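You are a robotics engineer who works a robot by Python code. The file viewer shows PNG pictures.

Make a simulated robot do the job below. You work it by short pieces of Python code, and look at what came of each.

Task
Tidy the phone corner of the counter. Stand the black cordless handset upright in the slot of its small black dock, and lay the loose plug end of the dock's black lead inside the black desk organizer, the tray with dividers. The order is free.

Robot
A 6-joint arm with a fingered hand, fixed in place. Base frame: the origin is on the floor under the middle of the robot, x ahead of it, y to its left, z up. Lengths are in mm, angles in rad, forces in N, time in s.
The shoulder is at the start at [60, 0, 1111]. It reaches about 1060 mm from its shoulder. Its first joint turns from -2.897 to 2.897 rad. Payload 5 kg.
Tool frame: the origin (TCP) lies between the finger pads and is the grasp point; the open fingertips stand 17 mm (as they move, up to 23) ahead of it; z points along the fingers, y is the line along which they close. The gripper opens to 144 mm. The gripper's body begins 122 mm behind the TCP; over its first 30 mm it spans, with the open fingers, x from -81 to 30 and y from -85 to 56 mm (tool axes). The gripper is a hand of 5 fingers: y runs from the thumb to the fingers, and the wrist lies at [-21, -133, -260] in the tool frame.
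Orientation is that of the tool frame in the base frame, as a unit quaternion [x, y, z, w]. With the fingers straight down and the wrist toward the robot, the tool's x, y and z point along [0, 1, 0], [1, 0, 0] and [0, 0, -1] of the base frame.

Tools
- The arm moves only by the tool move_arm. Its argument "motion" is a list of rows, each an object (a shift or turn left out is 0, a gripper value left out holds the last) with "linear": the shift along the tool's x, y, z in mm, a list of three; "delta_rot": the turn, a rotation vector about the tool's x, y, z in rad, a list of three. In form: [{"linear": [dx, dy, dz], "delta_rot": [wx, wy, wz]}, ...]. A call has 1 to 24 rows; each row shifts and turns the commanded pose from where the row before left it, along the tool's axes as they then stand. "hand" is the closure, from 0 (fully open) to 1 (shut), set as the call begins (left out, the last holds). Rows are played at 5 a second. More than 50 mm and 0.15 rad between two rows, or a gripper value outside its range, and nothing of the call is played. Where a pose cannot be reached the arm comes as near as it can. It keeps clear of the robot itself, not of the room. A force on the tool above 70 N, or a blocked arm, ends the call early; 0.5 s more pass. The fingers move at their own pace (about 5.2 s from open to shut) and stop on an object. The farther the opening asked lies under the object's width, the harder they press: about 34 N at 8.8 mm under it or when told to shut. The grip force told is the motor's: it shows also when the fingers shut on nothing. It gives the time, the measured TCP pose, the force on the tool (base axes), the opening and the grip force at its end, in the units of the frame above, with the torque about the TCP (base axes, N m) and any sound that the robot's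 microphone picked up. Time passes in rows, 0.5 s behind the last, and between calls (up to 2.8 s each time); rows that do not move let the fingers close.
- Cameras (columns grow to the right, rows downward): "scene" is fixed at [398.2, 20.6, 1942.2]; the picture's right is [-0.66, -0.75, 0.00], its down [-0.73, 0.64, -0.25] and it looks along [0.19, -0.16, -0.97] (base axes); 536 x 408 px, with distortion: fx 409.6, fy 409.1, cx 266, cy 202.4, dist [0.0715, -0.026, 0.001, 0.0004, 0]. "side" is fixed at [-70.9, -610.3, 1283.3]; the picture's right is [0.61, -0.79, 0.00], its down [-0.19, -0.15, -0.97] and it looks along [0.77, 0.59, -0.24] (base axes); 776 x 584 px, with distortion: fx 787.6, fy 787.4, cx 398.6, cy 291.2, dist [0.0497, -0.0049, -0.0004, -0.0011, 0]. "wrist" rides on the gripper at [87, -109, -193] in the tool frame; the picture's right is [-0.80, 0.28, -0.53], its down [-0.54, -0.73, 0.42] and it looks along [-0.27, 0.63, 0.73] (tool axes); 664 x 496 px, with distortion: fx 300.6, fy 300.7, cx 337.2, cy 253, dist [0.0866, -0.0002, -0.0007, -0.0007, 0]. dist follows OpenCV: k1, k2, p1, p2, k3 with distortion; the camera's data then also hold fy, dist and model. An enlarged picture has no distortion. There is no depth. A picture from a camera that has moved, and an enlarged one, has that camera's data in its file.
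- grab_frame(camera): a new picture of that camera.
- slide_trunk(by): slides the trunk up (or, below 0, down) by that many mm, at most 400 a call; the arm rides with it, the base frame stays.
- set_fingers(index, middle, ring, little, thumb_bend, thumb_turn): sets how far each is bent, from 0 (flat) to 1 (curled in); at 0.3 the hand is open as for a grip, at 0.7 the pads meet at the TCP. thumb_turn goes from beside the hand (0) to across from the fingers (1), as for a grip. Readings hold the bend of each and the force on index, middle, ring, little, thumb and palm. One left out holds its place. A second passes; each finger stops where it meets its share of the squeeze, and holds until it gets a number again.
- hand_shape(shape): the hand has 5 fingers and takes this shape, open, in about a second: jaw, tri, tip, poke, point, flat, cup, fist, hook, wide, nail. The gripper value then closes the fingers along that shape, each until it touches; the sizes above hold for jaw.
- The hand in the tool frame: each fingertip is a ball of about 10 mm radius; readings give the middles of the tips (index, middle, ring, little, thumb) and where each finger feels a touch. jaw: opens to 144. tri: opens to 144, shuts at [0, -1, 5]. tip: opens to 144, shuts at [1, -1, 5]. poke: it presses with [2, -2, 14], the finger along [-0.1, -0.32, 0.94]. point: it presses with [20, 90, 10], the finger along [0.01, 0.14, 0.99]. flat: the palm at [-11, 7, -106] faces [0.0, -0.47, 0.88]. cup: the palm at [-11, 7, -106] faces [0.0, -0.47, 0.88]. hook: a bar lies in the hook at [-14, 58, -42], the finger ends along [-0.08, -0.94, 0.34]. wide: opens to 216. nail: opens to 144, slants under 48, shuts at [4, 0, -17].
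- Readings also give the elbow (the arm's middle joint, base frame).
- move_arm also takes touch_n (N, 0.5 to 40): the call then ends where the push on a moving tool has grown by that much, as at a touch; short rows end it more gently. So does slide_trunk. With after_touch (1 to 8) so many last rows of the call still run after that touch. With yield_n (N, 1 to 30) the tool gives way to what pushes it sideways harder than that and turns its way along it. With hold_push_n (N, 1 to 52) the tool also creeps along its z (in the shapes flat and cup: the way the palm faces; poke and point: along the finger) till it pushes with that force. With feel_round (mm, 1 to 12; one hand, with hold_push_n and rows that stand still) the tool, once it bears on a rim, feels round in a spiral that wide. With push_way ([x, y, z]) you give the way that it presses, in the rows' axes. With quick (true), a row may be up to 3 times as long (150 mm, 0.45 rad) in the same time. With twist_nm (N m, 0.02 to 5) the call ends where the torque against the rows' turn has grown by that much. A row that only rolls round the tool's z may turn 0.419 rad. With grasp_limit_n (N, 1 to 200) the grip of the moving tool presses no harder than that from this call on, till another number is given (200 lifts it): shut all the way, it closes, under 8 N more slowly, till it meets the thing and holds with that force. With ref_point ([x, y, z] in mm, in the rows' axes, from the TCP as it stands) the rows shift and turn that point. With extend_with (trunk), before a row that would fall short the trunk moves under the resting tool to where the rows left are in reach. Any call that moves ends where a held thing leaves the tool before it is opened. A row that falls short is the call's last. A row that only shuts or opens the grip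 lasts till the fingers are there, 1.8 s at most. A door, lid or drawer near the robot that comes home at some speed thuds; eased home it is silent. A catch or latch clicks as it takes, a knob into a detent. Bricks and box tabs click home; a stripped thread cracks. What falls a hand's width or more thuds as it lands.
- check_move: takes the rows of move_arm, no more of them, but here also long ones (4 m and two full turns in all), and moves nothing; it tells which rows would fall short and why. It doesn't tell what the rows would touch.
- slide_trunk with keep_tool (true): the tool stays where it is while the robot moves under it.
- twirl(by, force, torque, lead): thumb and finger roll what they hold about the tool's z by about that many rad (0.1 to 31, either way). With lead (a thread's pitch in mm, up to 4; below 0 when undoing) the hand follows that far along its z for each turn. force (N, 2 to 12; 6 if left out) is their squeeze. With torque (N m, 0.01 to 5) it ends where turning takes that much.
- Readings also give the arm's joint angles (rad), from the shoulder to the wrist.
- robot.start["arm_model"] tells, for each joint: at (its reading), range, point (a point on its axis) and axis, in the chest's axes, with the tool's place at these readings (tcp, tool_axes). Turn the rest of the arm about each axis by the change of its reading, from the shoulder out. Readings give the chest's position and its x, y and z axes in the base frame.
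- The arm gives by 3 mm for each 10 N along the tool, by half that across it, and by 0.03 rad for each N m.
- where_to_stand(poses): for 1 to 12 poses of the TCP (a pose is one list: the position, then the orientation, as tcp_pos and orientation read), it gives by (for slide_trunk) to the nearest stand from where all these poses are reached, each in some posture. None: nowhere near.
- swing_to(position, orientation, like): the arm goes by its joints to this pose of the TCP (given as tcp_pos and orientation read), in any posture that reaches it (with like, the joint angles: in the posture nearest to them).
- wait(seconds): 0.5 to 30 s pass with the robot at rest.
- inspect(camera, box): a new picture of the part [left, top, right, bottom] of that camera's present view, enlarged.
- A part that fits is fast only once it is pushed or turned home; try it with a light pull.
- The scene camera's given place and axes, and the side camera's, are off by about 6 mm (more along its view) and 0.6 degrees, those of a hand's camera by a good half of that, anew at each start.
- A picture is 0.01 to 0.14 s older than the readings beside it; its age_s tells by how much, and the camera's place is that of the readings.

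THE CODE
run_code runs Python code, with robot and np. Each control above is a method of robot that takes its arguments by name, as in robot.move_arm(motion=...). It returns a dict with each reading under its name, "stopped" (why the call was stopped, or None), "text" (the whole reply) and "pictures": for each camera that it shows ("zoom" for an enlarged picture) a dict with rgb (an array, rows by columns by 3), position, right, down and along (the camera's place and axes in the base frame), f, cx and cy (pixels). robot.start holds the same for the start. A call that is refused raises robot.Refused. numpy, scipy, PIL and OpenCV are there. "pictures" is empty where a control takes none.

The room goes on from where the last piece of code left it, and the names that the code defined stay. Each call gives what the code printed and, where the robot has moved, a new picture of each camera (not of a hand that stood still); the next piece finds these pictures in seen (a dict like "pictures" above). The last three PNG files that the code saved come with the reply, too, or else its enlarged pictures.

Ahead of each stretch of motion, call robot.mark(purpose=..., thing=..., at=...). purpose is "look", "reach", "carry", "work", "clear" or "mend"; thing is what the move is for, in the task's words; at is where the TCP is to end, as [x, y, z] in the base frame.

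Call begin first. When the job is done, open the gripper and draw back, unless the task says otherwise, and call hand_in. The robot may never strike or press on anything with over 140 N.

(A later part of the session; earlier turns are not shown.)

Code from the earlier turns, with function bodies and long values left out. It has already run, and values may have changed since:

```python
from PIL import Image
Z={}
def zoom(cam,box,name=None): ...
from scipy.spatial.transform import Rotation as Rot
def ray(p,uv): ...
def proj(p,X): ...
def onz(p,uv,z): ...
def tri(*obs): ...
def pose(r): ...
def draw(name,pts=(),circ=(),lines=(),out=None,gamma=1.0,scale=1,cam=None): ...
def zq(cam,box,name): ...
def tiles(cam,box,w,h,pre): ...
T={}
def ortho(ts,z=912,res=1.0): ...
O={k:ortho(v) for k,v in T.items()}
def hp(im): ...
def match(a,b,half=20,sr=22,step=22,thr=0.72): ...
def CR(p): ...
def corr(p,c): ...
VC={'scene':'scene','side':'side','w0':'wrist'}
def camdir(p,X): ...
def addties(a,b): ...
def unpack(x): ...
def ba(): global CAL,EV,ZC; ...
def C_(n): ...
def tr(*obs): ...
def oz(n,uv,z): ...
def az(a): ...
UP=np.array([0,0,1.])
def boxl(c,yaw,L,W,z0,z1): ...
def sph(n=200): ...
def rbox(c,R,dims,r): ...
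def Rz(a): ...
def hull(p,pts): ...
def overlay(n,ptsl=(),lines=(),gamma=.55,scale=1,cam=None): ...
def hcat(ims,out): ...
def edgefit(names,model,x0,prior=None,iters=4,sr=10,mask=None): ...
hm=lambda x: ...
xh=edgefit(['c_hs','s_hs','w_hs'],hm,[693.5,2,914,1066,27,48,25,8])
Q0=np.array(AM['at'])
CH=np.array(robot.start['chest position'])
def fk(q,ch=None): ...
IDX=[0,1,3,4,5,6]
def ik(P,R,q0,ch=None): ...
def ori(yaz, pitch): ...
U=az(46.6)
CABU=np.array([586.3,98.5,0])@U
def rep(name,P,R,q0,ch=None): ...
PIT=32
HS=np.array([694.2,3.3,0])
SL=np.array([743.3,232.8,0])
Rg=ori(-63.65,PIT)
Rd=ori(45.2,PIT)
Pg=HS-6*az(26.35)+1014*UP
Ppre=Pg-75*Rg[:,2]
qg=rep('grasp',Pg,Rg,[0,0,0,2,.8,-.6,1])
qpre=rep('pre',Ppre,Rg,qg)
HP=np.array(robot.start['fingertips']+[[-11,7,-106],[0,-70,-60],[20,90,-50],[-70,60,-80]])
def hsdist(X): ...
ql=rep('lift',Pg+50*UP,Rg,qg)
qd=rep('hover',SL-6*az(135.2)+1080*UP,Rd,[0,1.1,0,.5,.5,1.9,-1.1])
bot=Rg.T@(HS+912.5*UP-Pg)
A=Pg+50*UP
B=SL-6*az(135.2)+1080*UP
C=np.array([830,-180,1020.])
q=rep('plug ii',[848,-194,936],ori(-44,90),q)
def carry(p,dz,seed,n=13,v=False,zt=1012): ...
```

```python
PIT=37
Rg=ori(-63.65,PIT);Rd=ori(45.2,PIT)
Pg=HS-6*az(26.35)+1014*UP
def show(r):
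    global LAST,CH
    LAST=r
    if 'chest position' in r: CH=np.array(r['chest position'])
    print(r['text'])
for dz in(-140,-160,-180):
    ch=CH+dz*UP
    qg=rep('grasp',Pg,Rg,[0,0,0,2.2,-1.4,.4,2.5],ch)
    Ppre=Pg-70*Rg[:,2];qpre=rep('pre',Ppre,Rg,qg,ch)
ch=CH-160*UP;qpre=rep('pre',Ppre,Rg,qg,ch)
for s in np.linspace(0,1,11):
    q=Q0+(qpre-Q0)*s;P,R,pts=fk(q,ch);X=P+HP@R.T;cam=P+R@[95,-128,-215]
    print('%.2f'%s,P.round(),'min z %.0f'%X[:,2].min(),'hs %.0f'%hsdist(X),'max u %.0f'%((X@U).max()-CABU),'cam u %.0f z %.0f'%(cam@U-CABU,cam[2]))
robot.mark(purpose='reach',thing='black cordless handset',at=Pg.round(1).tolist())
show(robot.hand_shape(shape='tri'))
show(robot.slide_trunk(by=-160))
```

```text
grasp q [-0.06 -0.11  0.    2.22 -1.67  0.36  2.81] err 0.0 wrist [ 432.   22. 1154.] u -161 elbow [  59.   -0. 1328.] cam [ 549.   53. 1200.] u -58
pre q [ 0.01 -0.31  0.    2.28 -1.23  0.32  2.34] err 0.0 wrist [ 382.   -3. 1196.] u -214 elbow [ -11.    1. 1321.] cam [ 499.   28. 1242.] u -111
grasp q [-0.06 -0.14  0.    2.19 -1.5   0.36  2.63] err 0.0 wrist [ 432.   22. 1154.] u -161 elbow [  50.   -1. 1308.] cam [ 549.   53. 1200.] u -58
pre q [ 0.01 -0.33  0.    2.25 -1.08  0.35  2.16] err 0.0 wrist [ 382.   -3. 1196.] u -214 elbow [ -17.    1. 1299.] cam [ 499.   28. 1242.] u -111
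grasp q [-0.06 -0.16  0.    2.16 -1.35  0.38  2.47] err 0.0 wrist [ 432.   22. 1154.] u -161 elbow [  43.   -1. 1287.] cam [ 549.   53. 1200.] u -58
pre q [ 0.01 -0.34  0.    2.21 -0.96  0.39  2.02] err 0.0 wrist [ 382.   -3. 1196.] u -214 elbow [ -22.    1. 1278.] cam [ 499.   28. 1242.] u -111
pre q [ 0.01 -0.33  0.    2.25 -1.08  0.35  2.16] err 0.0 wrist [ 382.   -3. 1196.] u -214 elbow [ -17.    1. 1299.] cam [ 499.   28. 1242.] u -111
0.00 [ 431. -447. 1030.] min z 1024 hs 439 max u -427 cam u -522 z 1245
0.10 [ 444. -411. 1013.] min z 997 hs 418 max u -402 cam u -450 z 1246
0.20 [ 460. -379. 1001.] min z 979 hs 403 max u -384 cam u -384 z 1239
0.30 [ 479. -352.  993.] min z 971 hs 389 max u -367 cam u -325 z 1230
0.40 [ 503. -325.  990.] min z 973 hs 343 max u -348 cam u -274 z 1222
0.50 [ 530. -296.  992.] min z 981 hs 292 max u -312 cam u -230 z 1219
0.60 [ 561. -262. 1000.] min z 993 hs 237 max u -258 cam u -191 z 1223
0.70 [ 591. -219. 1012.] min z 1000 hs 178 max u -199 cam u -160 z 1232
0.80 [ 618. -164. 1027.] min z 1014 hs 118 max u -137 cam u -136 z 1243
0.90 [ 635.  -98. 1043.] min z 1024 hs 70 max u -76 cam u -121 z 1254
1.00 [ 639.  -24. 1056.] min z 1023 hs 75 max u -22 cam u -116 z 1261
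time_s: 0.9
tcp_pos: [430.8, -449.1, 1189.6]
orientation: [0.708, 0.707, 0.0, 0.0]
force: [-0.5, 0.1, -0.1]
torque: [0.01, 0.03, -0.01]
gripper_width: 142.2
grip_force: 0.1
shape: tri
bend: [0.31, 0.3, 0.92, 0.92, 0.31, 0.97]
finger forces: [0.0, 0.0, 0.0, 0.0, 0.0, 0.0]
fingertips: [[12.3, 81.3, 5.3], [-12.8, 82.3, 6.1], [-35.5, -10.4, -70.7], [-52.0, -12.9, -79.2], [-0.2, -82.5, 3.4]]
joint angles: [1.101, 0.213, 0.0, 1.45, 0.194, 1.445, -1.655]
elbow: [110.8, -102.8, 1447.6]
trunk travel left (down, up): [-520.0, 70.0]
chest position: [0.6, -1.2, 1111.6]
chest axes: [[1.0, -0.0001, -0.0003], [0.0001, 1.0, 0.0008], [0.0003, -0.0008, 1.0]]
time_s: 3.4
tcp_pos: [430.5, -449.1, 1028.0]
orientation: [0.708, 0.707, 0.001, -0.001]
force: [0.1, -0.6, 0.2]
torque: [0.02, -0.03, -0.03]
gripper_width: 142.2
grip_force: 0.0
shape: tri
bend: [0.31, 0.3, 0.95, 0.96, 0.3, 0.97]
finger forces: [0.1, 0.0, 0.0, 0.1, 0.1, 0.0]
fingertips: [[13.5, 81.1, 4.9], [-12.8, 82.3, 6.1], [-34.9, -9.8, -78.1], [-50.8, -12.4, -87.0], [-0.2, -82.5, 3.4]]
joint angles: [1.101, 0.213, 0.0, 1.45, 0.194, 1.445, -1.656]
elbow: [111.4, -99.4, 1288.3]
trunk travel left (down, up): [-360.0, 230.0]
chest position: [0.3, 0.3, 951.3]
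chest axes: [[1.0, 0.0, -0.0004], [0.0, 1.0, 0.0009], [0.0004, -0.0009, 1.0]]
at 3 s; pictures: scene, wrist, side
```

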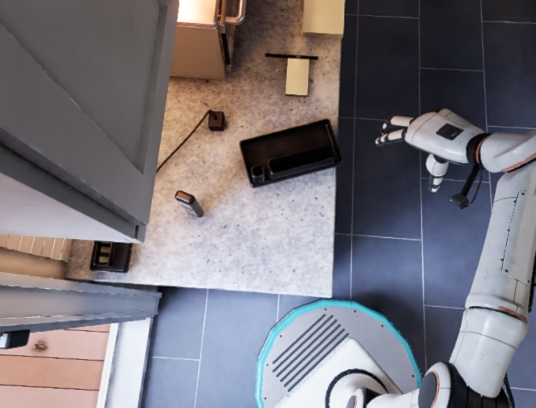

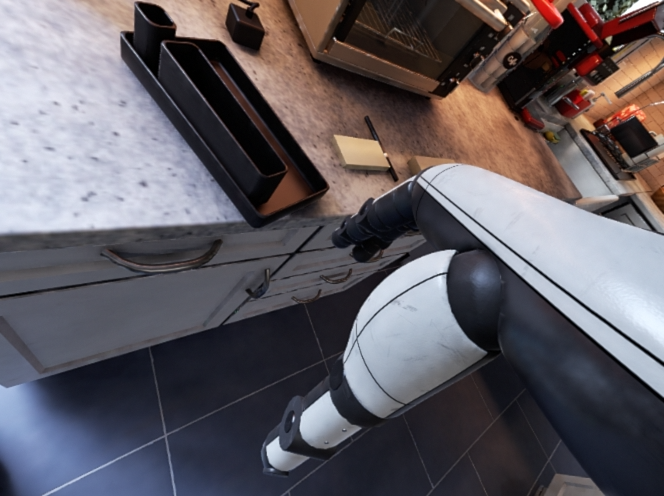

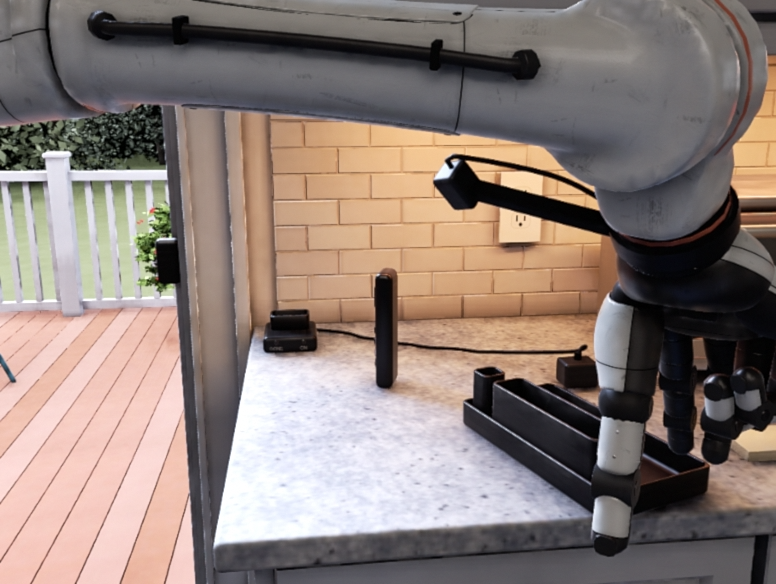

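```python
from scipy.spatial.transform import Slerp
from scipy.interpolate import CubicSpline
def torows(P,R,poses):
    rows=[]
    for P2,R2 in poses:
        rows.append({'linear':(R.T@(P2-P)).round(3).tolist(),'delta_rot':Rot.from_matrix(R.T@R2).as_rotvec().round(5).tolist()});P,R=P2,R2
    return rows
def ease(n,ramp=.25):
    t=(np.arange(n)+.5)/n;v=np.minimum(1,np.minimum(t,1-t)/ramp);return np.cumsum(v)/v.sum()
def slerp(Ra,Rb,s): return Ra@Rot.from_rotvec(s*Rot.from_matrix(Ra.T@Rb).as_rotvec()).as_matrix()
def bez(cs,s):
    cs=[np.array(c,float) for c in cs]
    while len(cs)>1: cs=[a+(b-a)*s for a,b in zip(cs[:-1],cs[1:])]
    return cs[0]
def preview(poses,q=None,ch=None,step=1):
    q=np.array(LAST['joint angles']) if q is None else q
    hp_=np.array(LAST['fingertips']+[[-11,7,-106],[-65,40,-40]])
    for i,(P,R) in enumerate(poses):
        q,e=ik(P,R,q,ch);X=P+hp_@R.T;cam=P+R@[95,-128,-215];w=P+R@[-21,-133,-260]
        if i%step==0 or i==len(poses)-1: print(i,P.round(),q[IDX],'e%.0f'%e,'minz %.0f hs %.0f u %.0f'%(X[:,2].min(),hsdist(X),(X@U).max()-CABU),'cam %.0f %.0f'%(cam@U-CABU,cam[2]),'wr %.0f %.0f'%(w@U-CABU,w[2]))
def chk(rows):
    print('max step',max(np.linalg.norm(r['linear']) for r in rows),max(np.linalg.norm(r['delta_rot']) for r in rows));print(robot.check_move(motion=rows)['text'])
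P,R=pose(LAST)
Ppre=Pg-65*Rg[:,2]
poses=[(bez([P,P+[30,150,70],Ppre-70*Rg[:,2]+[0,-40,-10],Ppre],s),slerp(R,Rg,s)) for s in ease(20)]
preview(poses);rows=torows(P,R,poses);chk(rows)
T['w1']=tiles('wrist',[0,0,400,240],150,112,'w');O['w1']=ortho(T['w1']);VC['w1']='wrist';addties('scene','w1');addties('w0','w1');ba()
```

```text
0 [ 431. -446. 1029.] [ 1.1   0.22  1.45  0.2   1.44 -1.65] e0 minz 1023 hs 448 u -437 cam -522 1245 wr -610 1289
1 [ 433. -437. 1033.] [ 1.1   0.19  1.47  0.21  1.44 -1.62] e0 minz 1028 hs 440 u -430 cam -515 1249 wr -606 1291
2 [ 437. -421. 1040.] [ 1.09  0.16  1.51  0.23  1.42 -1.57] e0 minz 1034 hs 426 u -418 cam -502 1256 wr -597 1294
3 [ 443. -399. 1048.] [ 1.07  0.11  1.56  0.26  1.4  -1.49] e0 minz 1040 hs 407 u -400 cam -484 1264 wr -583 1298
4 [ 453. -370. 1056.] [ 1.04  0.04  1.63  0.3   1.35 -1.39] e0 minz 1047 hs 381 u -376 cam -458 1273 wr -564 1300
5 [ 466. -337. 1064.] [ 1.   -0.03  1.71  0.35  1.3  -1.27] e0 minz 1053 hs 351 u -347 cam -429 1281 wr -539 1301
6 [ 480. -303. 1070.] [ 0.95 -0.1   1.79  0.39  1.22 -1.13] e0 minz 1058 hs 320 u -318 cam -398 1287 wr -513 1299
7 [ 495. -269. 1075.] [ 0.89 -0.17  1.86  0.43  1.14 -0.99] e0 minz 1061 hs 290 u -288 cam -366 1291 wr -484 1295
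8 [ 512. -236. 1078.] [ 0.82 -0.23  1.93  0.46  1.04 -0.82] e0 minz 1064 hs 260 u -258 cam -334 1294 wr -455 1290
9 [ 529. -204. 1079.] [ 0.73 -0.28  2.    0.48  0.93 -0.65] e0 minz 1065 hs 230 u -229 cam -302 1295 wr -424 1282
10 [ 546. -173. 1079.] [ 0.64 -0.33  2.06  0.48  0.8  -0.45] e0 minz 1065 hs 202 u -201 cam -270 1294 wr -393 1273
11 [ 563. -143. 1078.] [ 0.54 -0.36  2.11  0.46  0.67 -0.22] e0 minz 1064 hs 175 u -173 cam -240 1291 wr -361 1263
12 [ 580. -115. 1075.] [ 0.43 -0.38  2.15  0.38  0.54  0.06] e0 minz 1063 hs 149 u -148 cam -211 1288 wr -330 1252
13 [ 596.  -89. 1072.] [ 0.32 -0.38  2.18  0.22  0.42  0.4 ] e0 minz 1061 hs 127 u -119 cam -184 1283 wr -300 1240
14 [ 611.  -66. 1067.] [ 0.22 -0.38  2.21 -0.06  0.33  0.86] e0 minz 1053 hs 104 u -86 cam -160 1277 wr -272 1227
15 [ 624.  -48. 1063.] [ 0.14 -0.36  2.22 -0.45  0.3   1.37] e0 minz 1043 hs 89 u -59 cam -140 1271 wr -248 1215
16 [ 632.  -36. 1059.] [ 0.08 -0.34  2.23 -0.77  0.3   1.77] e0 minz 1036 hs 82 u -40 cam -127 1266 wr -230 1205
17 [ 638.  -28. 1056.] [ 0.04 -0.33  2.24 -0.97  0.32  2.02] e0 minz 1030 hs 76 u -27 cam -119 1262 wr -219 1198
18 [ 641.  -24. 1054.] [ 0.01 -0.32  2.24 -1.07  0.34  2.15] e0 minz 1026 hs 74 u -21 cam -114 1259 wr -212 1194
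19 [ 642.  -22. 1053.] [ 0.01 -0.31  2.24 -1.1   0.35  2.19] e0 minz 1025 hs 73 u -18 cam -113 1258 wr -210 1193
max step 37.24300902182851 0.09407459061829608
every row is in reach
fingertips at the last pose, as now bent (base frame): [[689.0, -87.0, 1060.0], [676.0, -95.0, 1039.0], [563.0, -48.0, 1072.0], [547.0, -54.0, 1065.0], [607.0, 56.0, 1051.0]]
scene w1 77 [-2.63 11.36]
w0 w1 79 [ 2.5  -1.38]
scene side median err 0.10087457294130038
scene w0 median err 0.09890570901901419
side w0 median err 0.09616886374655528
scene w1 median err 0.1250318728108262
w0 w1 median err 0.08004649841826332
s_hand0 [-0.82  0.72]
s_hand0 [0.53 0.62]
s_hand0 [-0.51  0.05]
c_hand0 [ 0.96 -0.75]
c_hand0 [ 0.22 -0.98]
w_hand0 [-0.89 -0.82]
w_hand0 [-0.05  0.25]
w_hand0 [ 0.55 -0.19]
{'scene': array([-1.04,  1.1 , -0.12, -0.23,  0.06, -0.23]), 'side': array([ 0.55, -0.85,  1.02, -0.03, -0.18,  0.02]), 'wrist': array([ 1.78,  1.29,  6.71, -0.01,  0.15,  0.15])} 912.6085415633273 1.294578497885088 {'w0': array([ 0.29,  0.14,  0.33, -0.07,  0.06,  0.06]), 'w1': array([-0.02,  0.21, -0.15,  0.03, -0.  , -0.02])}
sd [2.12 1.78 3.47 0.08 0.1  0.15 1.65 1.37 2.3  0.02 0.15 0.04 0.95 0.87 1.25 0.11 0.1  0.13 2.02 1.38]
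at 3 s; pictures: scene, wrist, side, 064_zoom.png, 065_zoom.png, 066_zoom.png
```

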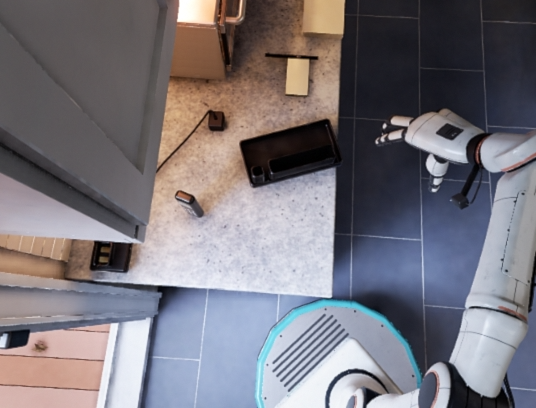

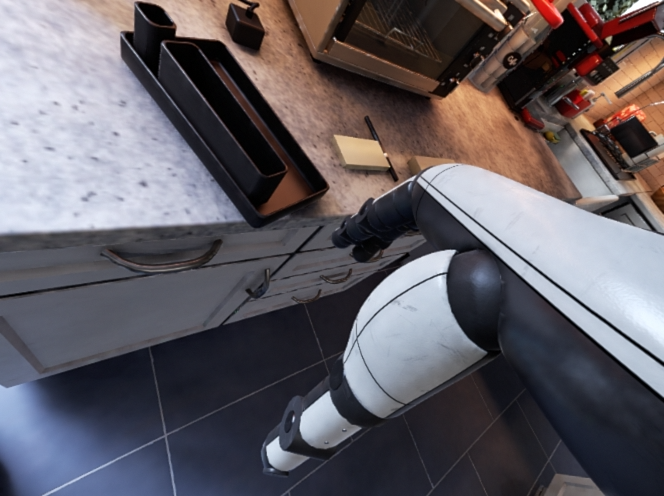

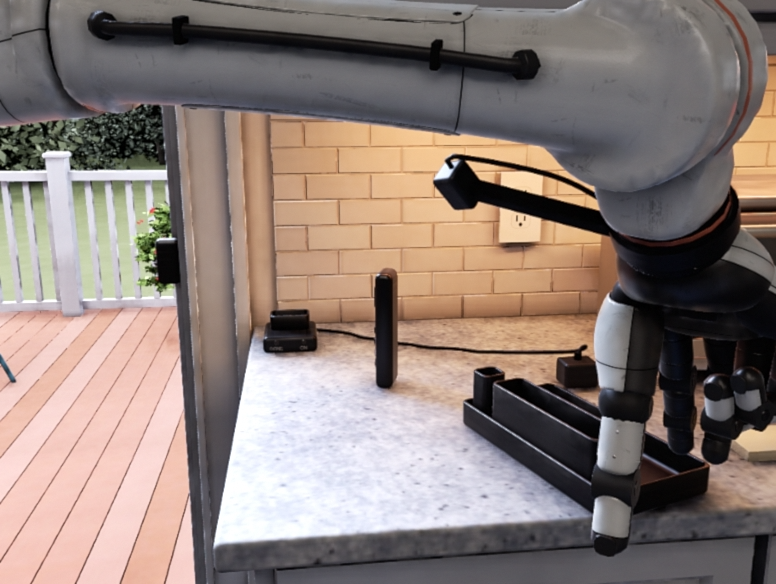

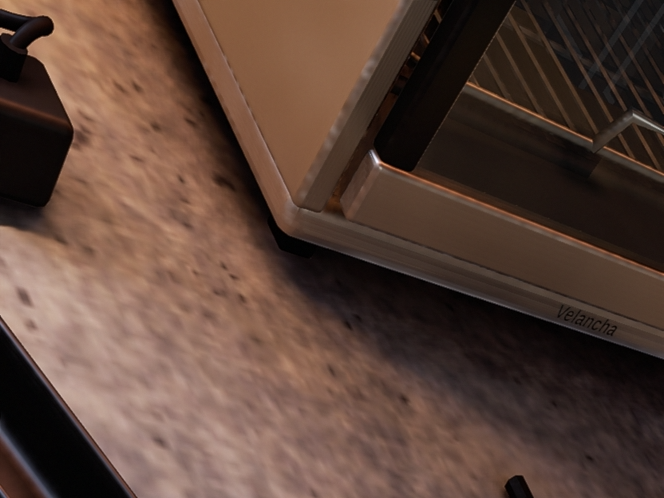

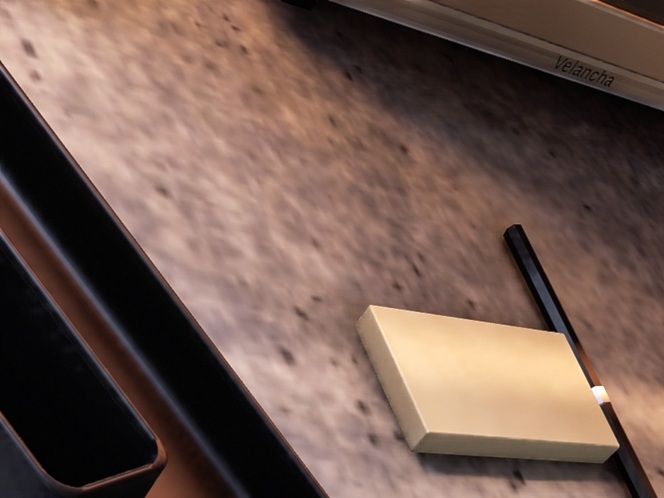

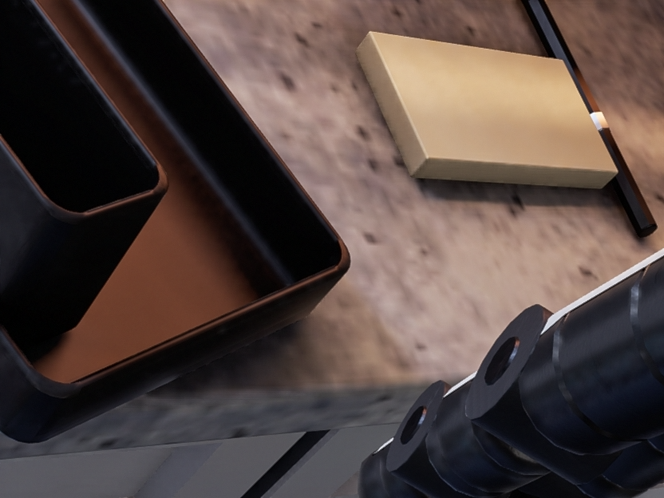

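```python
r=robot.move_arm(motion=rows,hand=0.62);show(r)
CMD=poses[-1]
Pm,Rm=pose(r);print(Pm-CMD[0],Rot.from_matrix(Rm@CMD[1].T).as_rotvec(degrees=True))
T['w2']=tiles('wrist',[0,20,520,440],170,128,'w');O['w2']=ortho(T['w2']);VC['w2']='wrist';addties('scene','w2');addties('side','w2');ba()
Image.fromarray(O['w2'][::-1]).save('o_w2.png')
```

```text
time_s: 8.6
tcp_pos: [642.3, -19.8, 1053.6]
orientation: [0.871, 0.206, 0.435, -0.098]
force: [-0.5, -0.5, 0.5]
torque: [0.01, -0.02, 0.02]
gripper_width: 54.0
grip_force: 0.2
shape: tri
bend: [0.55, 0.55, 0.95, 0.96, 0.55, 1.0]
finger forces: [0.0, 0.0, 0.0, 0.0, 0.0, 0.0]
fingertips: [[12.3, 36.9, 4.3], [-13.1, 36.9, 5.6], [-34.9, -9.8, -78.1], [-51.0, -12.5, -88.3], [-0.3, -38.6, 4.1]]
joint angles: [-0.009, -0.319, 0.0, 2.248, -1.14, 0.361, 2.224]
elbow: [-13.1, 1.4, 1298.1]
joints allow a turn about the tool's z of: [3.665, 0.0]
trunk travel left (down, up): [-360.0, 230.0]
chest position: [-0.6, -0.6, 951.8]
chest axes: [[1.0, 0.0, -0.0003], [0.0, 1.0, -0.0003], [0.0003, 0.0003, 1.0]]
[-0.01  2.6   0.48] [-0.45 -0.18  0.02]
scene w2 35 [3.32 6.13]
side w2 68 [6.04 8.83]
scene side median err 0.10057172270088485
scene w0 median err 0.0978865077416941
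side w0 median err 0.09535502550799613
scene w1 median err 0.1253206773476012
w0 w1 median err 0.0840212714891538
scene w2 median err 0.1328319531677973
side w2 median err 0.09447277040769778
s_hand0 [-1.04  0.71]
s_hand0 [0.22 0.6 ]
s_hand0 [-0.35 -0.04]
c_hand0 [ 1.69 -0.19]
c_hand0 [-0.06 -1.24]
w_hand0 [-1.   -0.47]
w_hand0 [-0.19  0.58]
w_hand0 [0.36 0.13]
{'scene': array([-2.69,  1.15, -4.63, -0.24,  0.04, -0.23]), 'side': array([-0.02, -1.45, -1.2 , -0.03, -0.18,  0.02]), 'wrist': array([2.3 , 0.8 , 5.56, 0.  , 0.15, 0.13])} 912.0038549715341 0.48868645904065505 {'w0': array([ 0.28, -0.16,  0.2 , -0.08,  0.06,  0.08]), 'w1': array([-0.27,  0.19,  0.17,  0.01, -0.01, -0.  ]), 'w2': array([ 0.44, -0.05, -0.23,  0.08,  0.03, -0.04])}
sd [1.66 1.41 2.07 0.07 0.08 0.1  1.31 1.08 1.64 0.01 0.1  0.03 0.75 0.72 1.1  0.07 0.08 0.1  1.47 1.11]
at 9 s; pictures: scene, wrist, side, o_w2.png
```

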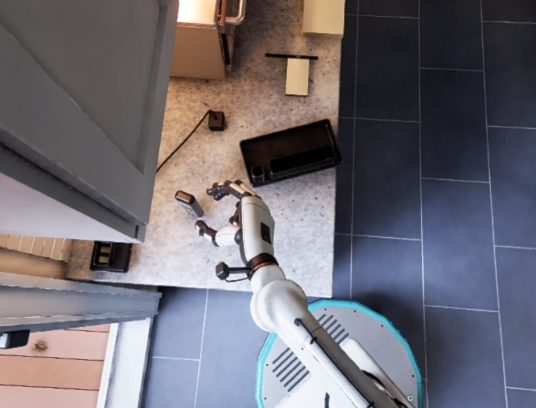

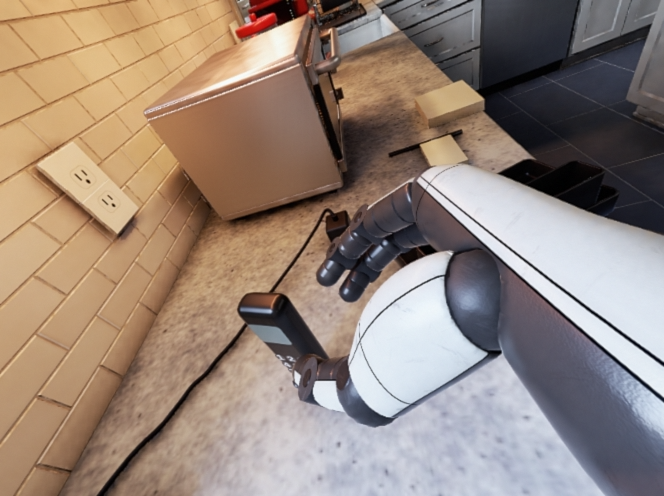

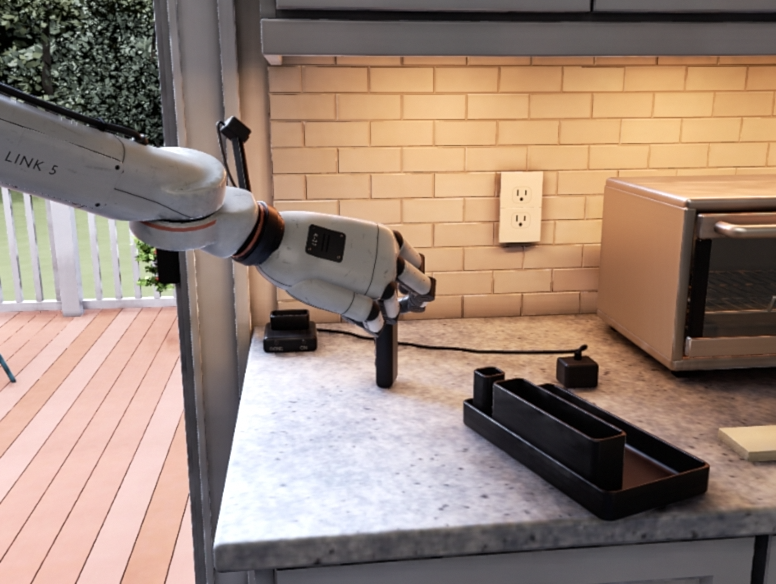

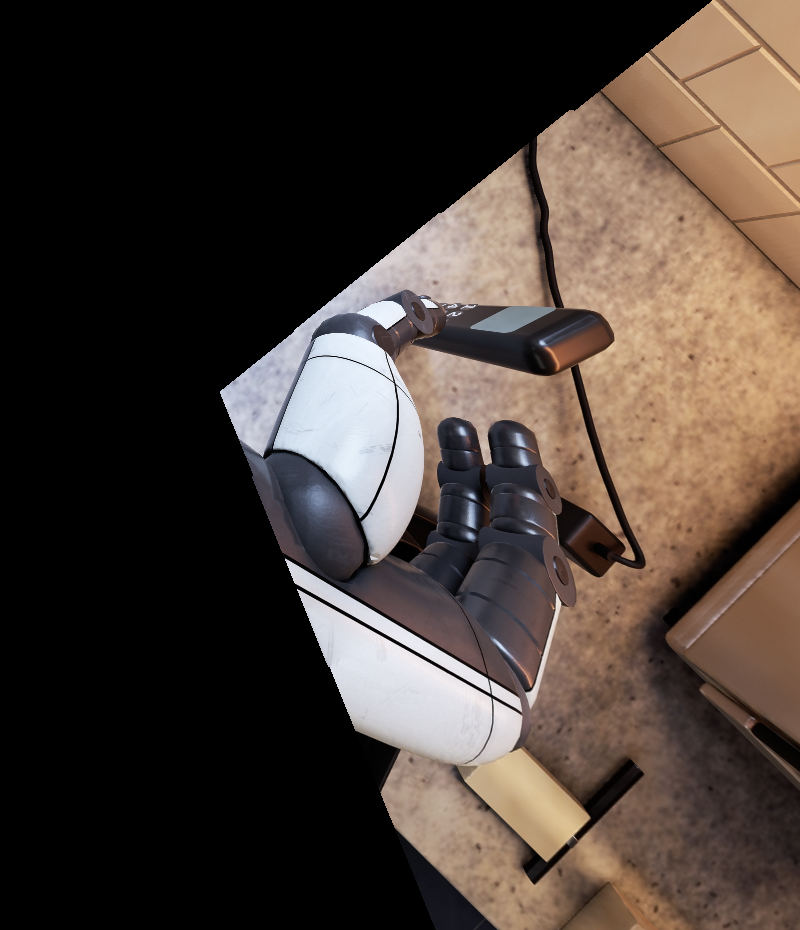

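```python
zq('wrist',[215,265,365,400],'w_hs2');Z['w_hs2']['view']='w2'
xh=edgefit(['c_hs','s_hs','w_hs'],hm,xh)
xh=edgefit(['c_hs','s_hs','w_hs','w_hs2'],hm,xh,mask={'w_hs2':lambda q:q[:,1]<300})
Image.fromarray(overlay('w_hs2',[hm(xh)])).save('a.png')
print('dock rim centre',tr(('c_dock',(196,198)),('s_dock',(346,175))))
print(tr(('c_dock2',(721/1.6,215/1.6)),('s_dock2',(526,420))),tr(('c_dock2',(682/1.6,474/1.6)),('s_dock2',(230,432))))
print('cab corner',tr(('c_dock',(435,135)),('s_cab',(247,122))))
X,e=tr(('side',(233,116)),('scene',(221,271)));print('cam top',X,e,Rm.T@(X-Pm),X[2]-Pm[2])
X,e=tr(('side',(190,147)),('scene',(278,303)));print('wrist top',X,e,X[2]-Pm[2])
# heights of display and keys on the front face
o,_=ray(C_('s_hs'),(0,0));c=np.array([xh[0],xh[1],0])+12*az(116.35)
for v in (125,210,283,318):
    o,d=ray(C_('s_hs'),(345,v));t=np.linalg.norm((c-o)[:2])/np.linalg.norm(d[:2]);print(v,(o+t*d)[2])
```

```text
fit [ 695.85    5.22  912.15 1066.14   26.34   46.28   23.47    9.5 ] med 0.16724232337425993
fit [ 695.76    5.17  912.67 1066.9    26.52   45.58   23.32    8.67] med 0.18990546008955114
dock rim centre (array([745.24, 235.48, 960.95]), array([0.76, 0.76]))
(array([722.17, 183.09, 929.92]), array([0.14, 0.14])) (array([693.73, 211.32, 929.9 ]), array([0.1, 0.1]))
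cab corner (array([ 587.59,  100.75, 1330.14]), array([0.42, 0.42]))
cam top [ 489.09   42.05 1262.66] [0.05 0.05] [ 101.58 -121.69 -214.19] 209.05766219905968
wrist top [ 393.33    0.63 1237.19] [5.3 5.3] 183.58644367831425
125 1045.7878243070272
210 1017.6109027606487
283 993.1080977106599
318 981.2590834223734
at 9 s; pictures: a.png
```

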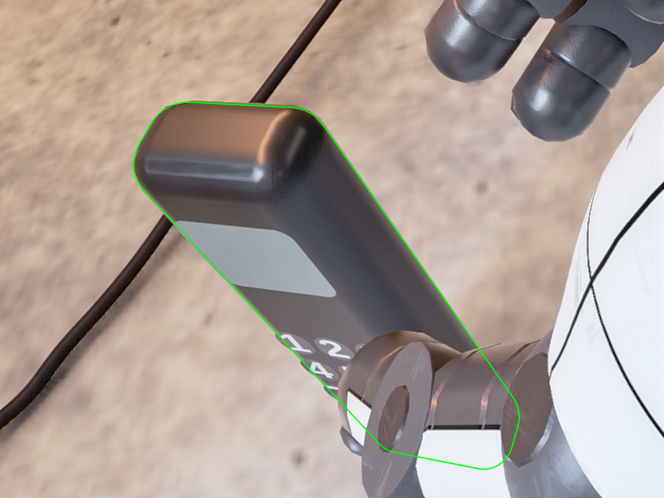

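```python
HS=np.array([695.8,5.2,0]);Rg=ori(26.4-90,PIT)
Pg=HS-4*az(26.4)+0.85*Rg[:,1]+1014*UP
P,R=pose(LAST)
poses=[(P+(Pg-P)*s,slerp(R,Rg,s)) for s in ease(7,.35)]
rows=torows(P,R,poses)
robot.mark(purpose='reach',thing='black cordless handset',at=Pg.round(1).tolist())
r=robot.move_arm(motion=rows,hand=0.70);show(r)
Pm,Rm=pose(r);print(Rg.T@(Pm-Pg),Rot.from_matrix(Rm@Rg.T).as_rotvec(degrees=True))
if not r['stopped'] and np.linalg.norm(Pm-Pg)<3:
    r=robot.move_arm(motion=[{}]*6,hand=1.0,grasp_limit_n=16);show(r)
zq('wrist',[215,215,405,385],'w_g');zq('side',[320,255,470,400],'s_g')
hcat([overlay('w_g',[hm(xh)]),overlay('s_g',[hm(xh)])],'a.png')
```

```text
time_s: 10.5
tcp_pos: [692.1, 1.5, 1012.0]
orientation: [0.872, 0.203, 0.434, -0.105]
force: [-0.3, 0.7, 0.0]
torque: [0.02, -0.05, 0.0]
gripper_width: 42.5
grip_force: 0.0
shape: tri
bend: [0.58, 0.58, 0.95, 0.96, 0.59, 1.0]
finger forces: [0.1, 0.0, 0.0, 0.0, 0.0, 0.0]
fingertips: [[12.1, 32.3, 5.9], [-12.9, 31.7, 4.8], [-35.2, -9.7, -79.7], [-52.4, -12.2, -88.1], [-0.3, -31.7, 3.7]]
joint angles: [-0.058, -0.127, 0.0, 2.176, -1.485, 0.358, 2.62]
elbow: [53.9, 0.5, 1308.5]
joints allow a turn about the tool's z of: [3.665, 0.0]
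trunk travel left (down, up): [-360.0, 230.0]
chest position: [-0.3, -0.5, 951.8]
chest axes: [[1.0, 0.0, -0.0006], [0.0, 1.0, -0.0004], [0.0006, 0.0004, 1.0]]
[-2.17  0.82  0.44] [0.36 0.16 0.01]
time_s: 12.9
tcp_pos: [692.1, 1.6, 1011.7]
orientation: [0.872, 0.203, 0.434, -0.105]
force: [0.3, 0.2, -0.5]
mean force: [-0.06, 0.01, -0.04]
torque: [0.02, 0.0, -0.02]
gripper_width: 20.9
grip_force: 15.6
shape: tri
bend: [0.65, 0.65, 1.0, 1.0, 0.64, 1.0]
finger forces: [7.4, 6.9, 0.0, 0.0, 14.4, 0.0]
fingertips: [[13.2, 19.1, 4.4], [-11.5, 19.9, 5.2], [-36.1, -8.2, -92.1], [-52.4, -8.2, -100.0], [-0.1, -19.2, 4.5]]
touch: [[11.4, 12.4, 5.0], [-11.3, 11.1, 5.2], -, -, [0.3, -12.3, 3.7]]
joint angles: [-0.058, -0.127, 0.0, 2.176, -1.489, 0.358, 2.623]
elbow: [53.9, 0.5, 1308.5]
joints allow a turn about the tool's z of: [3.665, 0.0]
trunk travel left (down, up): [-360.0, 230.0]
chest position: [-0.3, -0.5, 951.8]
chest axes: [[1.0, 0.0, -0.0007], [0.0, 1.0, -0.0004], [0.0007, 0.0004, 1.0]]
at 13 s; pictures: scene, wrist, side, a.png
```

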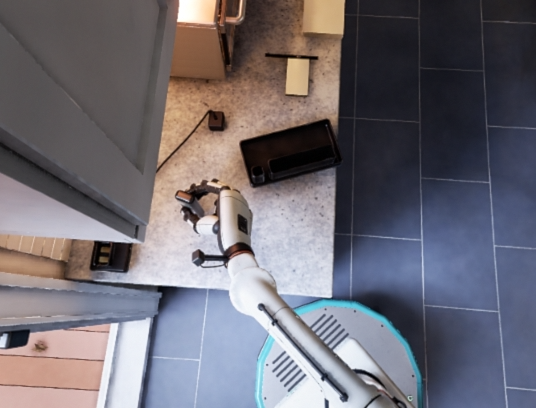

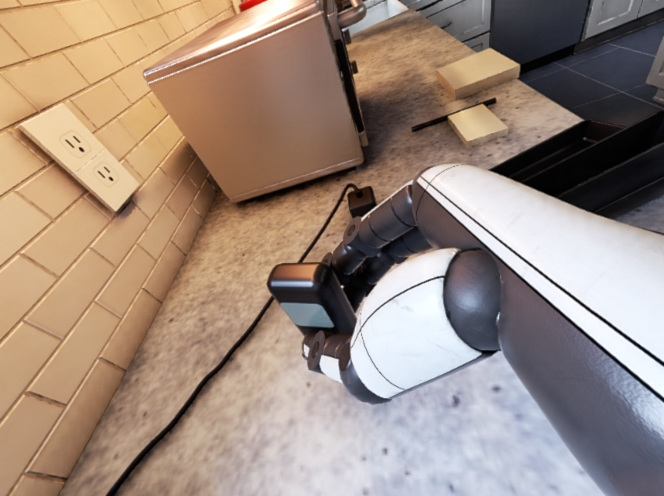

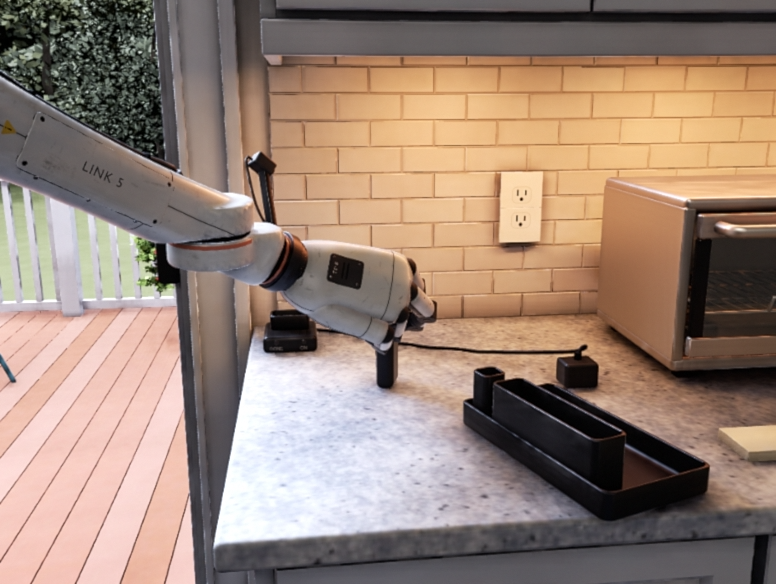

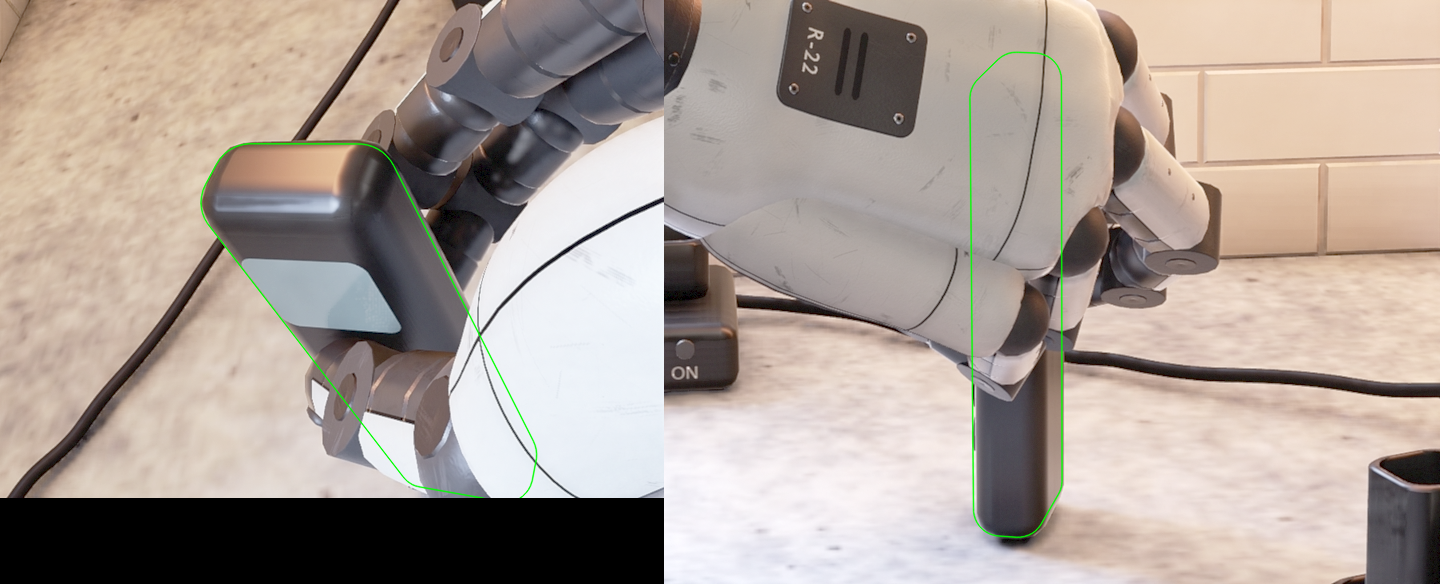

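```python
Pgr,Rgr=pose(LAST)
OB=Rgr.T@(np.array([695.8,5.2,912.3])-Pgr);OR=Rgr.T@Rz(26.4)   # handset foot and axes in the tool frame
SL=np.array([745.3,235.8,0]);SYAW=135.2
def tool_for(foot,yaw):
    R=Rz(yaw)@OR.T;return foot-R@OB,R
sm=lambda t:(lambda u:u*u*(3-2*u))(np.clip(t,0,1))
def cpath(h,z): return tool_for(HS+(SL-HS)*h+z*UP,26.4+(SYAW-26.4)*h)
N=20;hh=np.r_[0,0,ease(N-2,.3)*0.8]
poses=[cpath(hh[i],912.3+68*sm((i+1)/7)) for i in range(N)]
preview(poses);rows=torows(Pgr,Rgr,poses);chk(rows)
Ph,Rh=cpath(1,972);Ps,Rs=cpath(1,938)
for up in(120,160,200):
    rep('hover %d'%up,Ph,Rh,[0,1.1,0,.5,.5,1.9,-1.1],CH+up*UP)
print(robot.where_to_stand(poses=[list(Ph)+list(Rot.from_matrix(Rh).as_quat()),list(Ps)+list(Rot.from_matrix(Rs).as_quat())])['text'])
```

```text
0 [ 692.    2. 1015.] [-0.06 -0.13  2.17 -1.47  0.36  2.61] e0 minz 987 hs 6 u 12 cam -62 1222 wr -159 1156
1 [ 692.    2. 1025.] [-0.06 -0.14  2.16 -1.4   0.36  2.52] e0 minz 997 hs 6 u 12 cam -62 1231 wr -159 1166
2 [ 692.    3. 1038.] [-0.05 -0.15  2.13 -1.29  0.36  2.41] e0 minz 1010 hs 7 u 13 cam -62 1245 wr -160 1179
3 [ 693.    7. 1053.] [-0.04 -0.16  2.11 -1.13  0.34  2.24] e0 minz 1025 hs 4 u 16 cam -64 1259 wr -163 1194
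4 [ 695.   13. 1066.] [-0.02 -0.17  2.08 -0.9   0.29  1.99] e0 minz 1038 hs 0 u 21 cam -66 1272 wr -167 1207
5 [ 697.   23. 1076.] [ 0.01 -0.17  2.05 -0.51  0.24  1.58] e0 minz 1048 hs 0 u 29 cam -70 1282 wr -173 1217
6 [ 700.   35. 1080.] [ 0.04 -0.15  2.03  0.08  0.23  0.95] e0 minz 1052 hs 1 u 42 cam -73 1286 wr -178 1220
7 [ 704.   49. 1080.] [ 0.08 -0.11  1.99  0.61  0.3   0.32] e0 minz 1052 hs 10 u 57 cam -75 1286 wr -181 1220
8 [ 708.   63. 1080.] [ 0.11 -0.07  1.95  0.84  0.43 -0.04] e0 minz 1052 hs 11 u 72 cam -76 1286 wr -181 1220
9 [ 712.   78. 1080.] [ 0.14 -0.01  1.89  0.91  0.56 -0.24] e0 minz 1052 hs 4 u 87 cam -75 1286 wr -178 1220
10 [ 715.   92. 1080.] [ 0.15  0.05  1.82  0.93  0.7  -0.39] e0 minz 1052 hs 9 u 102 cam -71 1286 wr -170 1220
11 [ 719.  107. 1080.] [ 0.16  0.12  1.73  0.91  0.84 -0.5 ] e0 minz 1052 hs 29 u 117 cam -65 1286 wr -159 1220
12 [ 723.  122. 1080.] [ 0.16  0.2   1.64  0.87  0.97 -0.58] e0 minz 1052 hs 32 u 131 cam -57 1286 wr -145 1220
13 [ 727.  136. 1080.] [ 0.16  0.28  1.53  0.82  1.11 -0.66] e0 minz 1052 hs 33 u 145 cam -46 1286 wr -126 1220
14 [ 730.  151. 1080.] [ 0.15  0.37  1.41  0.76  1.24 -0.72] e0 minz 1052 hs 43 u 159 cam -33 1286 wr -104 1220
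15 [ 733.  164. 1080.] [ 0.14  0.46  1.29  0.71  1.36 -0.77] e0 minz 1052 hs 58 u 171 cam -20 1286 wr -83 1220
16 [ 736.  173. 1080.] [ 0.13  0.52  1.19  0.67  1.45 -0.81] e0 minz 1052 hs 71 u 179 cam -9 1286 wr -65 1220
17 [ 737.  180. 1080.] [ 0.12  0.58  1.11  0.63  1.52 -0.83] e0 minz 1052 hs 82 u 185 cam -0 1286 wr -51 1220
18 [ 738.  184. 1080.] [ 0.11  0.61  1.06  0.61  1.56 -0.84] e0 minz 1052 hs 88 u 189 cam 5 1286 wr -43 1220
19 [ 739.  186. 1080.] [ 0.11  0.62  1.04  0.61  1.58 -0.85] e0 minz 1052 hs 90 u 190 cam 7 1286 wr -40 1220
max step 15.294635693601858 0.12028911920867988
every row is in reach
fingertips at the last pose, as now bent (base frame): [[752.0, 205.0, 1088.0], [759.0, 192.0, 1068.0], [770.0, 97.0, 1108.0], [776.0, 82.0, 1100.0], [719.0, 182.0, 1079.0]]
hover 120 q [ 0.02  1.22  0.    0.31  0.4   2.01 -1.08] err 0.0 wrist [ 813.  -16. 1212.] u 73 elbow [ 405.   -7. 1156.] cam [ 746.   85. 1258.] u 100
hover 160 q [ 0.02  1.18  0.    0.48  0.44  1.92 -1.15] err 0.0 wrist [ 813.  -16. 1212.] u 73 elbow [ 401.   -7. 1210.] cam [ 746.   85. 1258.] u 100
hover 200 q [ 0.02  1.2   0.    0.55  0.47  1.86 -1.19] err 0.0 wrist [ 813.  -16. 1212.] u 73 elbow [ 403.   -7. 1245.] cam [ 746.   85. 1258.] u 100
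by: None
at 13 s; pictures: scene, wrist, side
```

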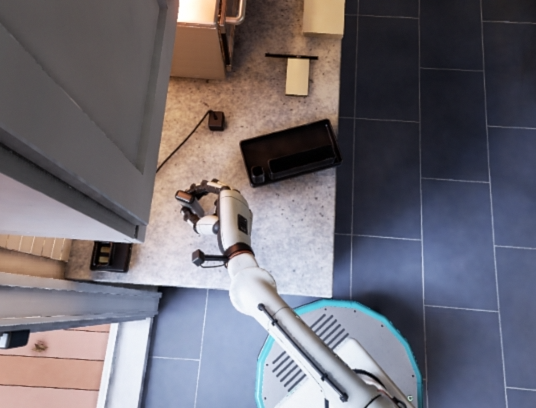

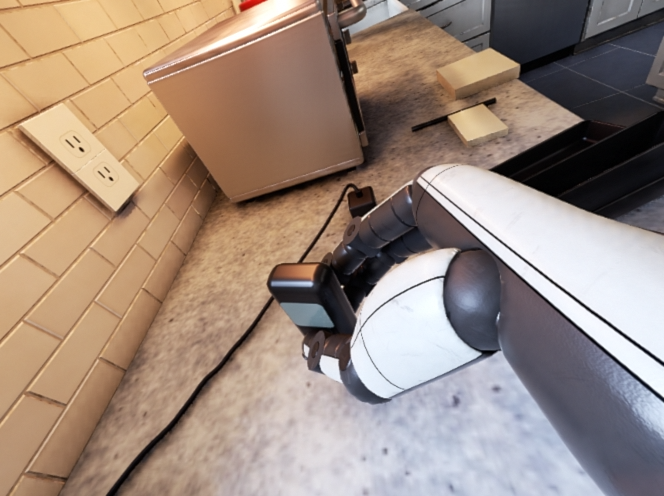

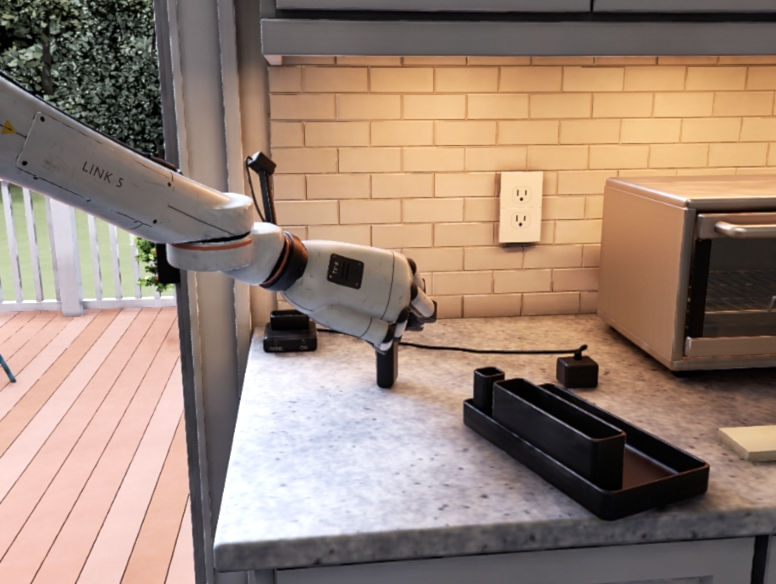

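```python
def wts(*ps): return robot.where_to_stand(poses=[[float(a) for a in list(P)+list(Rot.from_matrix(R).as_quat())] for P,R in ps])['text']
for h in(.8,.85,.9,.93,.96,1):
    print(h,wts(cpath(h,972)),wts(cpath(h,938)))
ps=[poses[5],poses[7],poses[10],poses[19]]+[cpath(h,975) for h in(.85,.9,.95,1)]
print(robot.check_move(motion=torows(Pgr,Rgr,ps))['text'])
print(robot.check_move(motion=torows(Pgr,Rgr,ps+[(Ps,Rs)]))['text'])
```

```text
0.8 by: 200.0 by: 200.0
0.85 by: 200.0 by: 200.0
0.9 by: 200.0 by: 200.0
0.93 by: 200.0 by: 200.0
0.96 by: None by: None
1 by: None by: None
would fall short: row 7, 8 (row 7: the arm is stretched; short by 4.0 mm and 0.035 rad; the last pose is in reach with the trunk moved by 150.0 mm; with extend_with the robot looks for a place from which the rows are in reach)
fingertips at the last pose, as now bent (base frame): [[755.0, 257.0, 1082.0], [767.0, 247.0, 1062.0], [812.0, 162.0, 1102.0], [824.0, 151.0, 1094.0], [734.0, 223.0, 1073.0]]
would fall short: row 7, 8, 9 (row 7: the arm is stretched; short by 4.0 mm and 0.035 rad; the last pose is in reach with the trunk moved by 100.0 mm; with extend_with the robot looks for a place from which the rows are in reach)
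fingertips at the last pose, as now bent (base frame): [[755.0, 256.0, 1045.0], [767.0, 246.0, 1025.0], [812.0, 162.0, 1065.0], [824.0, 151.0, 1057.0], [734.0, 223.0, 1036.0]]
at 13 s; pictures: scene, wrist, side
```

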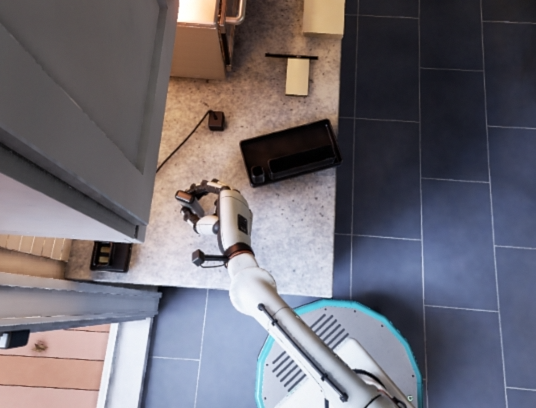

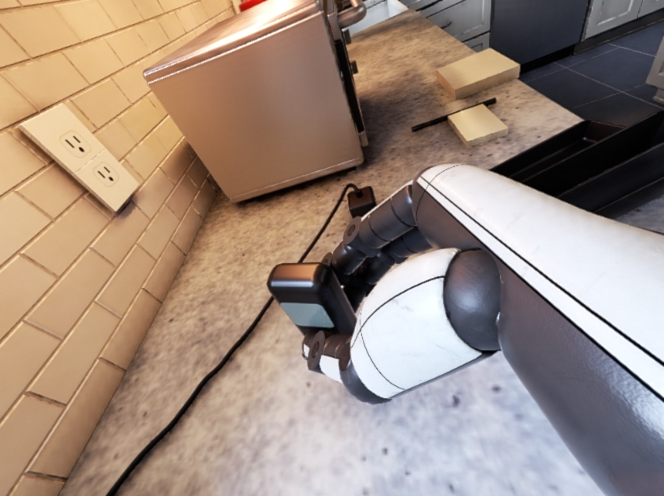

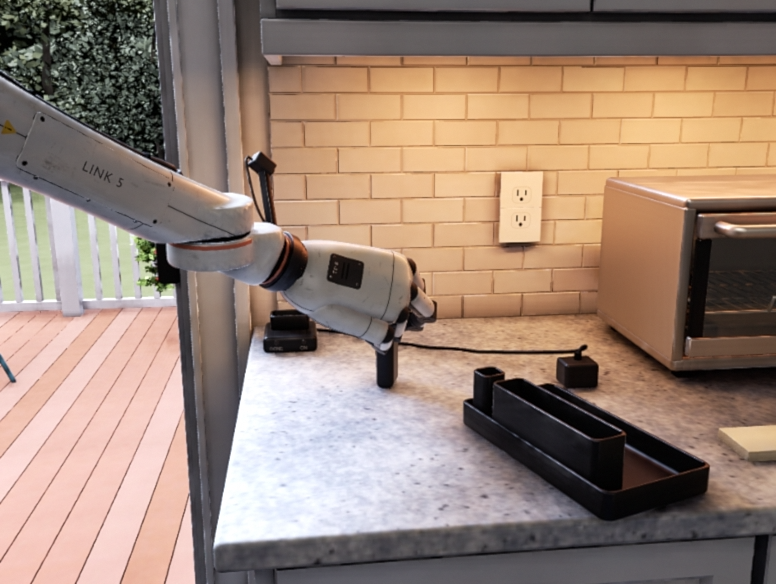

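```python
robot.mark(purpose='carry',thing='black cordless handset',at=Ps.round(1).tolist())
r=robot.move_arm(motion=rows);show(r)
Pm,Rm=pose(r);print(Pm-poses[-1][0],Rot.from_matrix(Rm@poses[-1][1].T).as_rotvec(degrees=True))
DIM=[46,23.4,154]
def held(P,R,ob=None,orr=None):
    ob=OB if ob is None else ob;orr=OR if orr is None else orr
    Ro=R@orr;return rbox(P+R@ob+Ro[:,2]*77.2,Ro,DIM,9)
zq('wrist',[215,215,405,385],'w_g2');zq('side',[240,150,420,360],'s_g2')
hcat([overlay('w_g2',[held(Pm,Rm)]),overlay('s_g2',[held(Pm,Rm)])],'a.png')
```

```text
time_s: 17.7
tcp_pos: [738.5, 186.3, 1080.7]
orientation: [0.491, 0.749, 0.241, -0.373]
force: [-0.9, 0.2, -1.1]
torque: [-0.09, -0.06, -0.02]
gripper_width: 19.7
grip_force: 16.0
shape: tri
bend: [0.65, 0.65, 1.0, 1.0, 0.65, 1.0]
finger forces: [7.4, 6.4, 0.0, 0.0, 13.8, 0.0]
fingertips: [[11.3, 18.4, 4.9], [-12.6, 18.9, 5.6], [-35.7, -5.7, -93.0], [-52.4, -8.2, -100.0], [1.3, -21.4, 3.9]]
touch: [[12.6, 12.4, 4.6], [-12.6, 12.7, 4.7], -, -, [0.9, -11.6, 3.6]]
joint angles: [0.105, 0.614, 0.0, 1.04, 0.6, 1.578, -0.846]
elbow: [291.1, -24.4, 1218.9]
joints allow a turn about the tool's z of: [1.047, -0.873]
trunk travel left (down, up): [-360.0, 230.0]
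chest position: [2.9, 0.5, 951.1]
chest axes: [[1.0, 0.0, -0.0016], [0.0, 1.0, -0.0004], [0.0016, 0.0004, 1.0]]
[-0.3  0.5  1. ] [-0.2  -0.19  0.21]
at 18 s; pictures: scene, wrist, side, a.png
```

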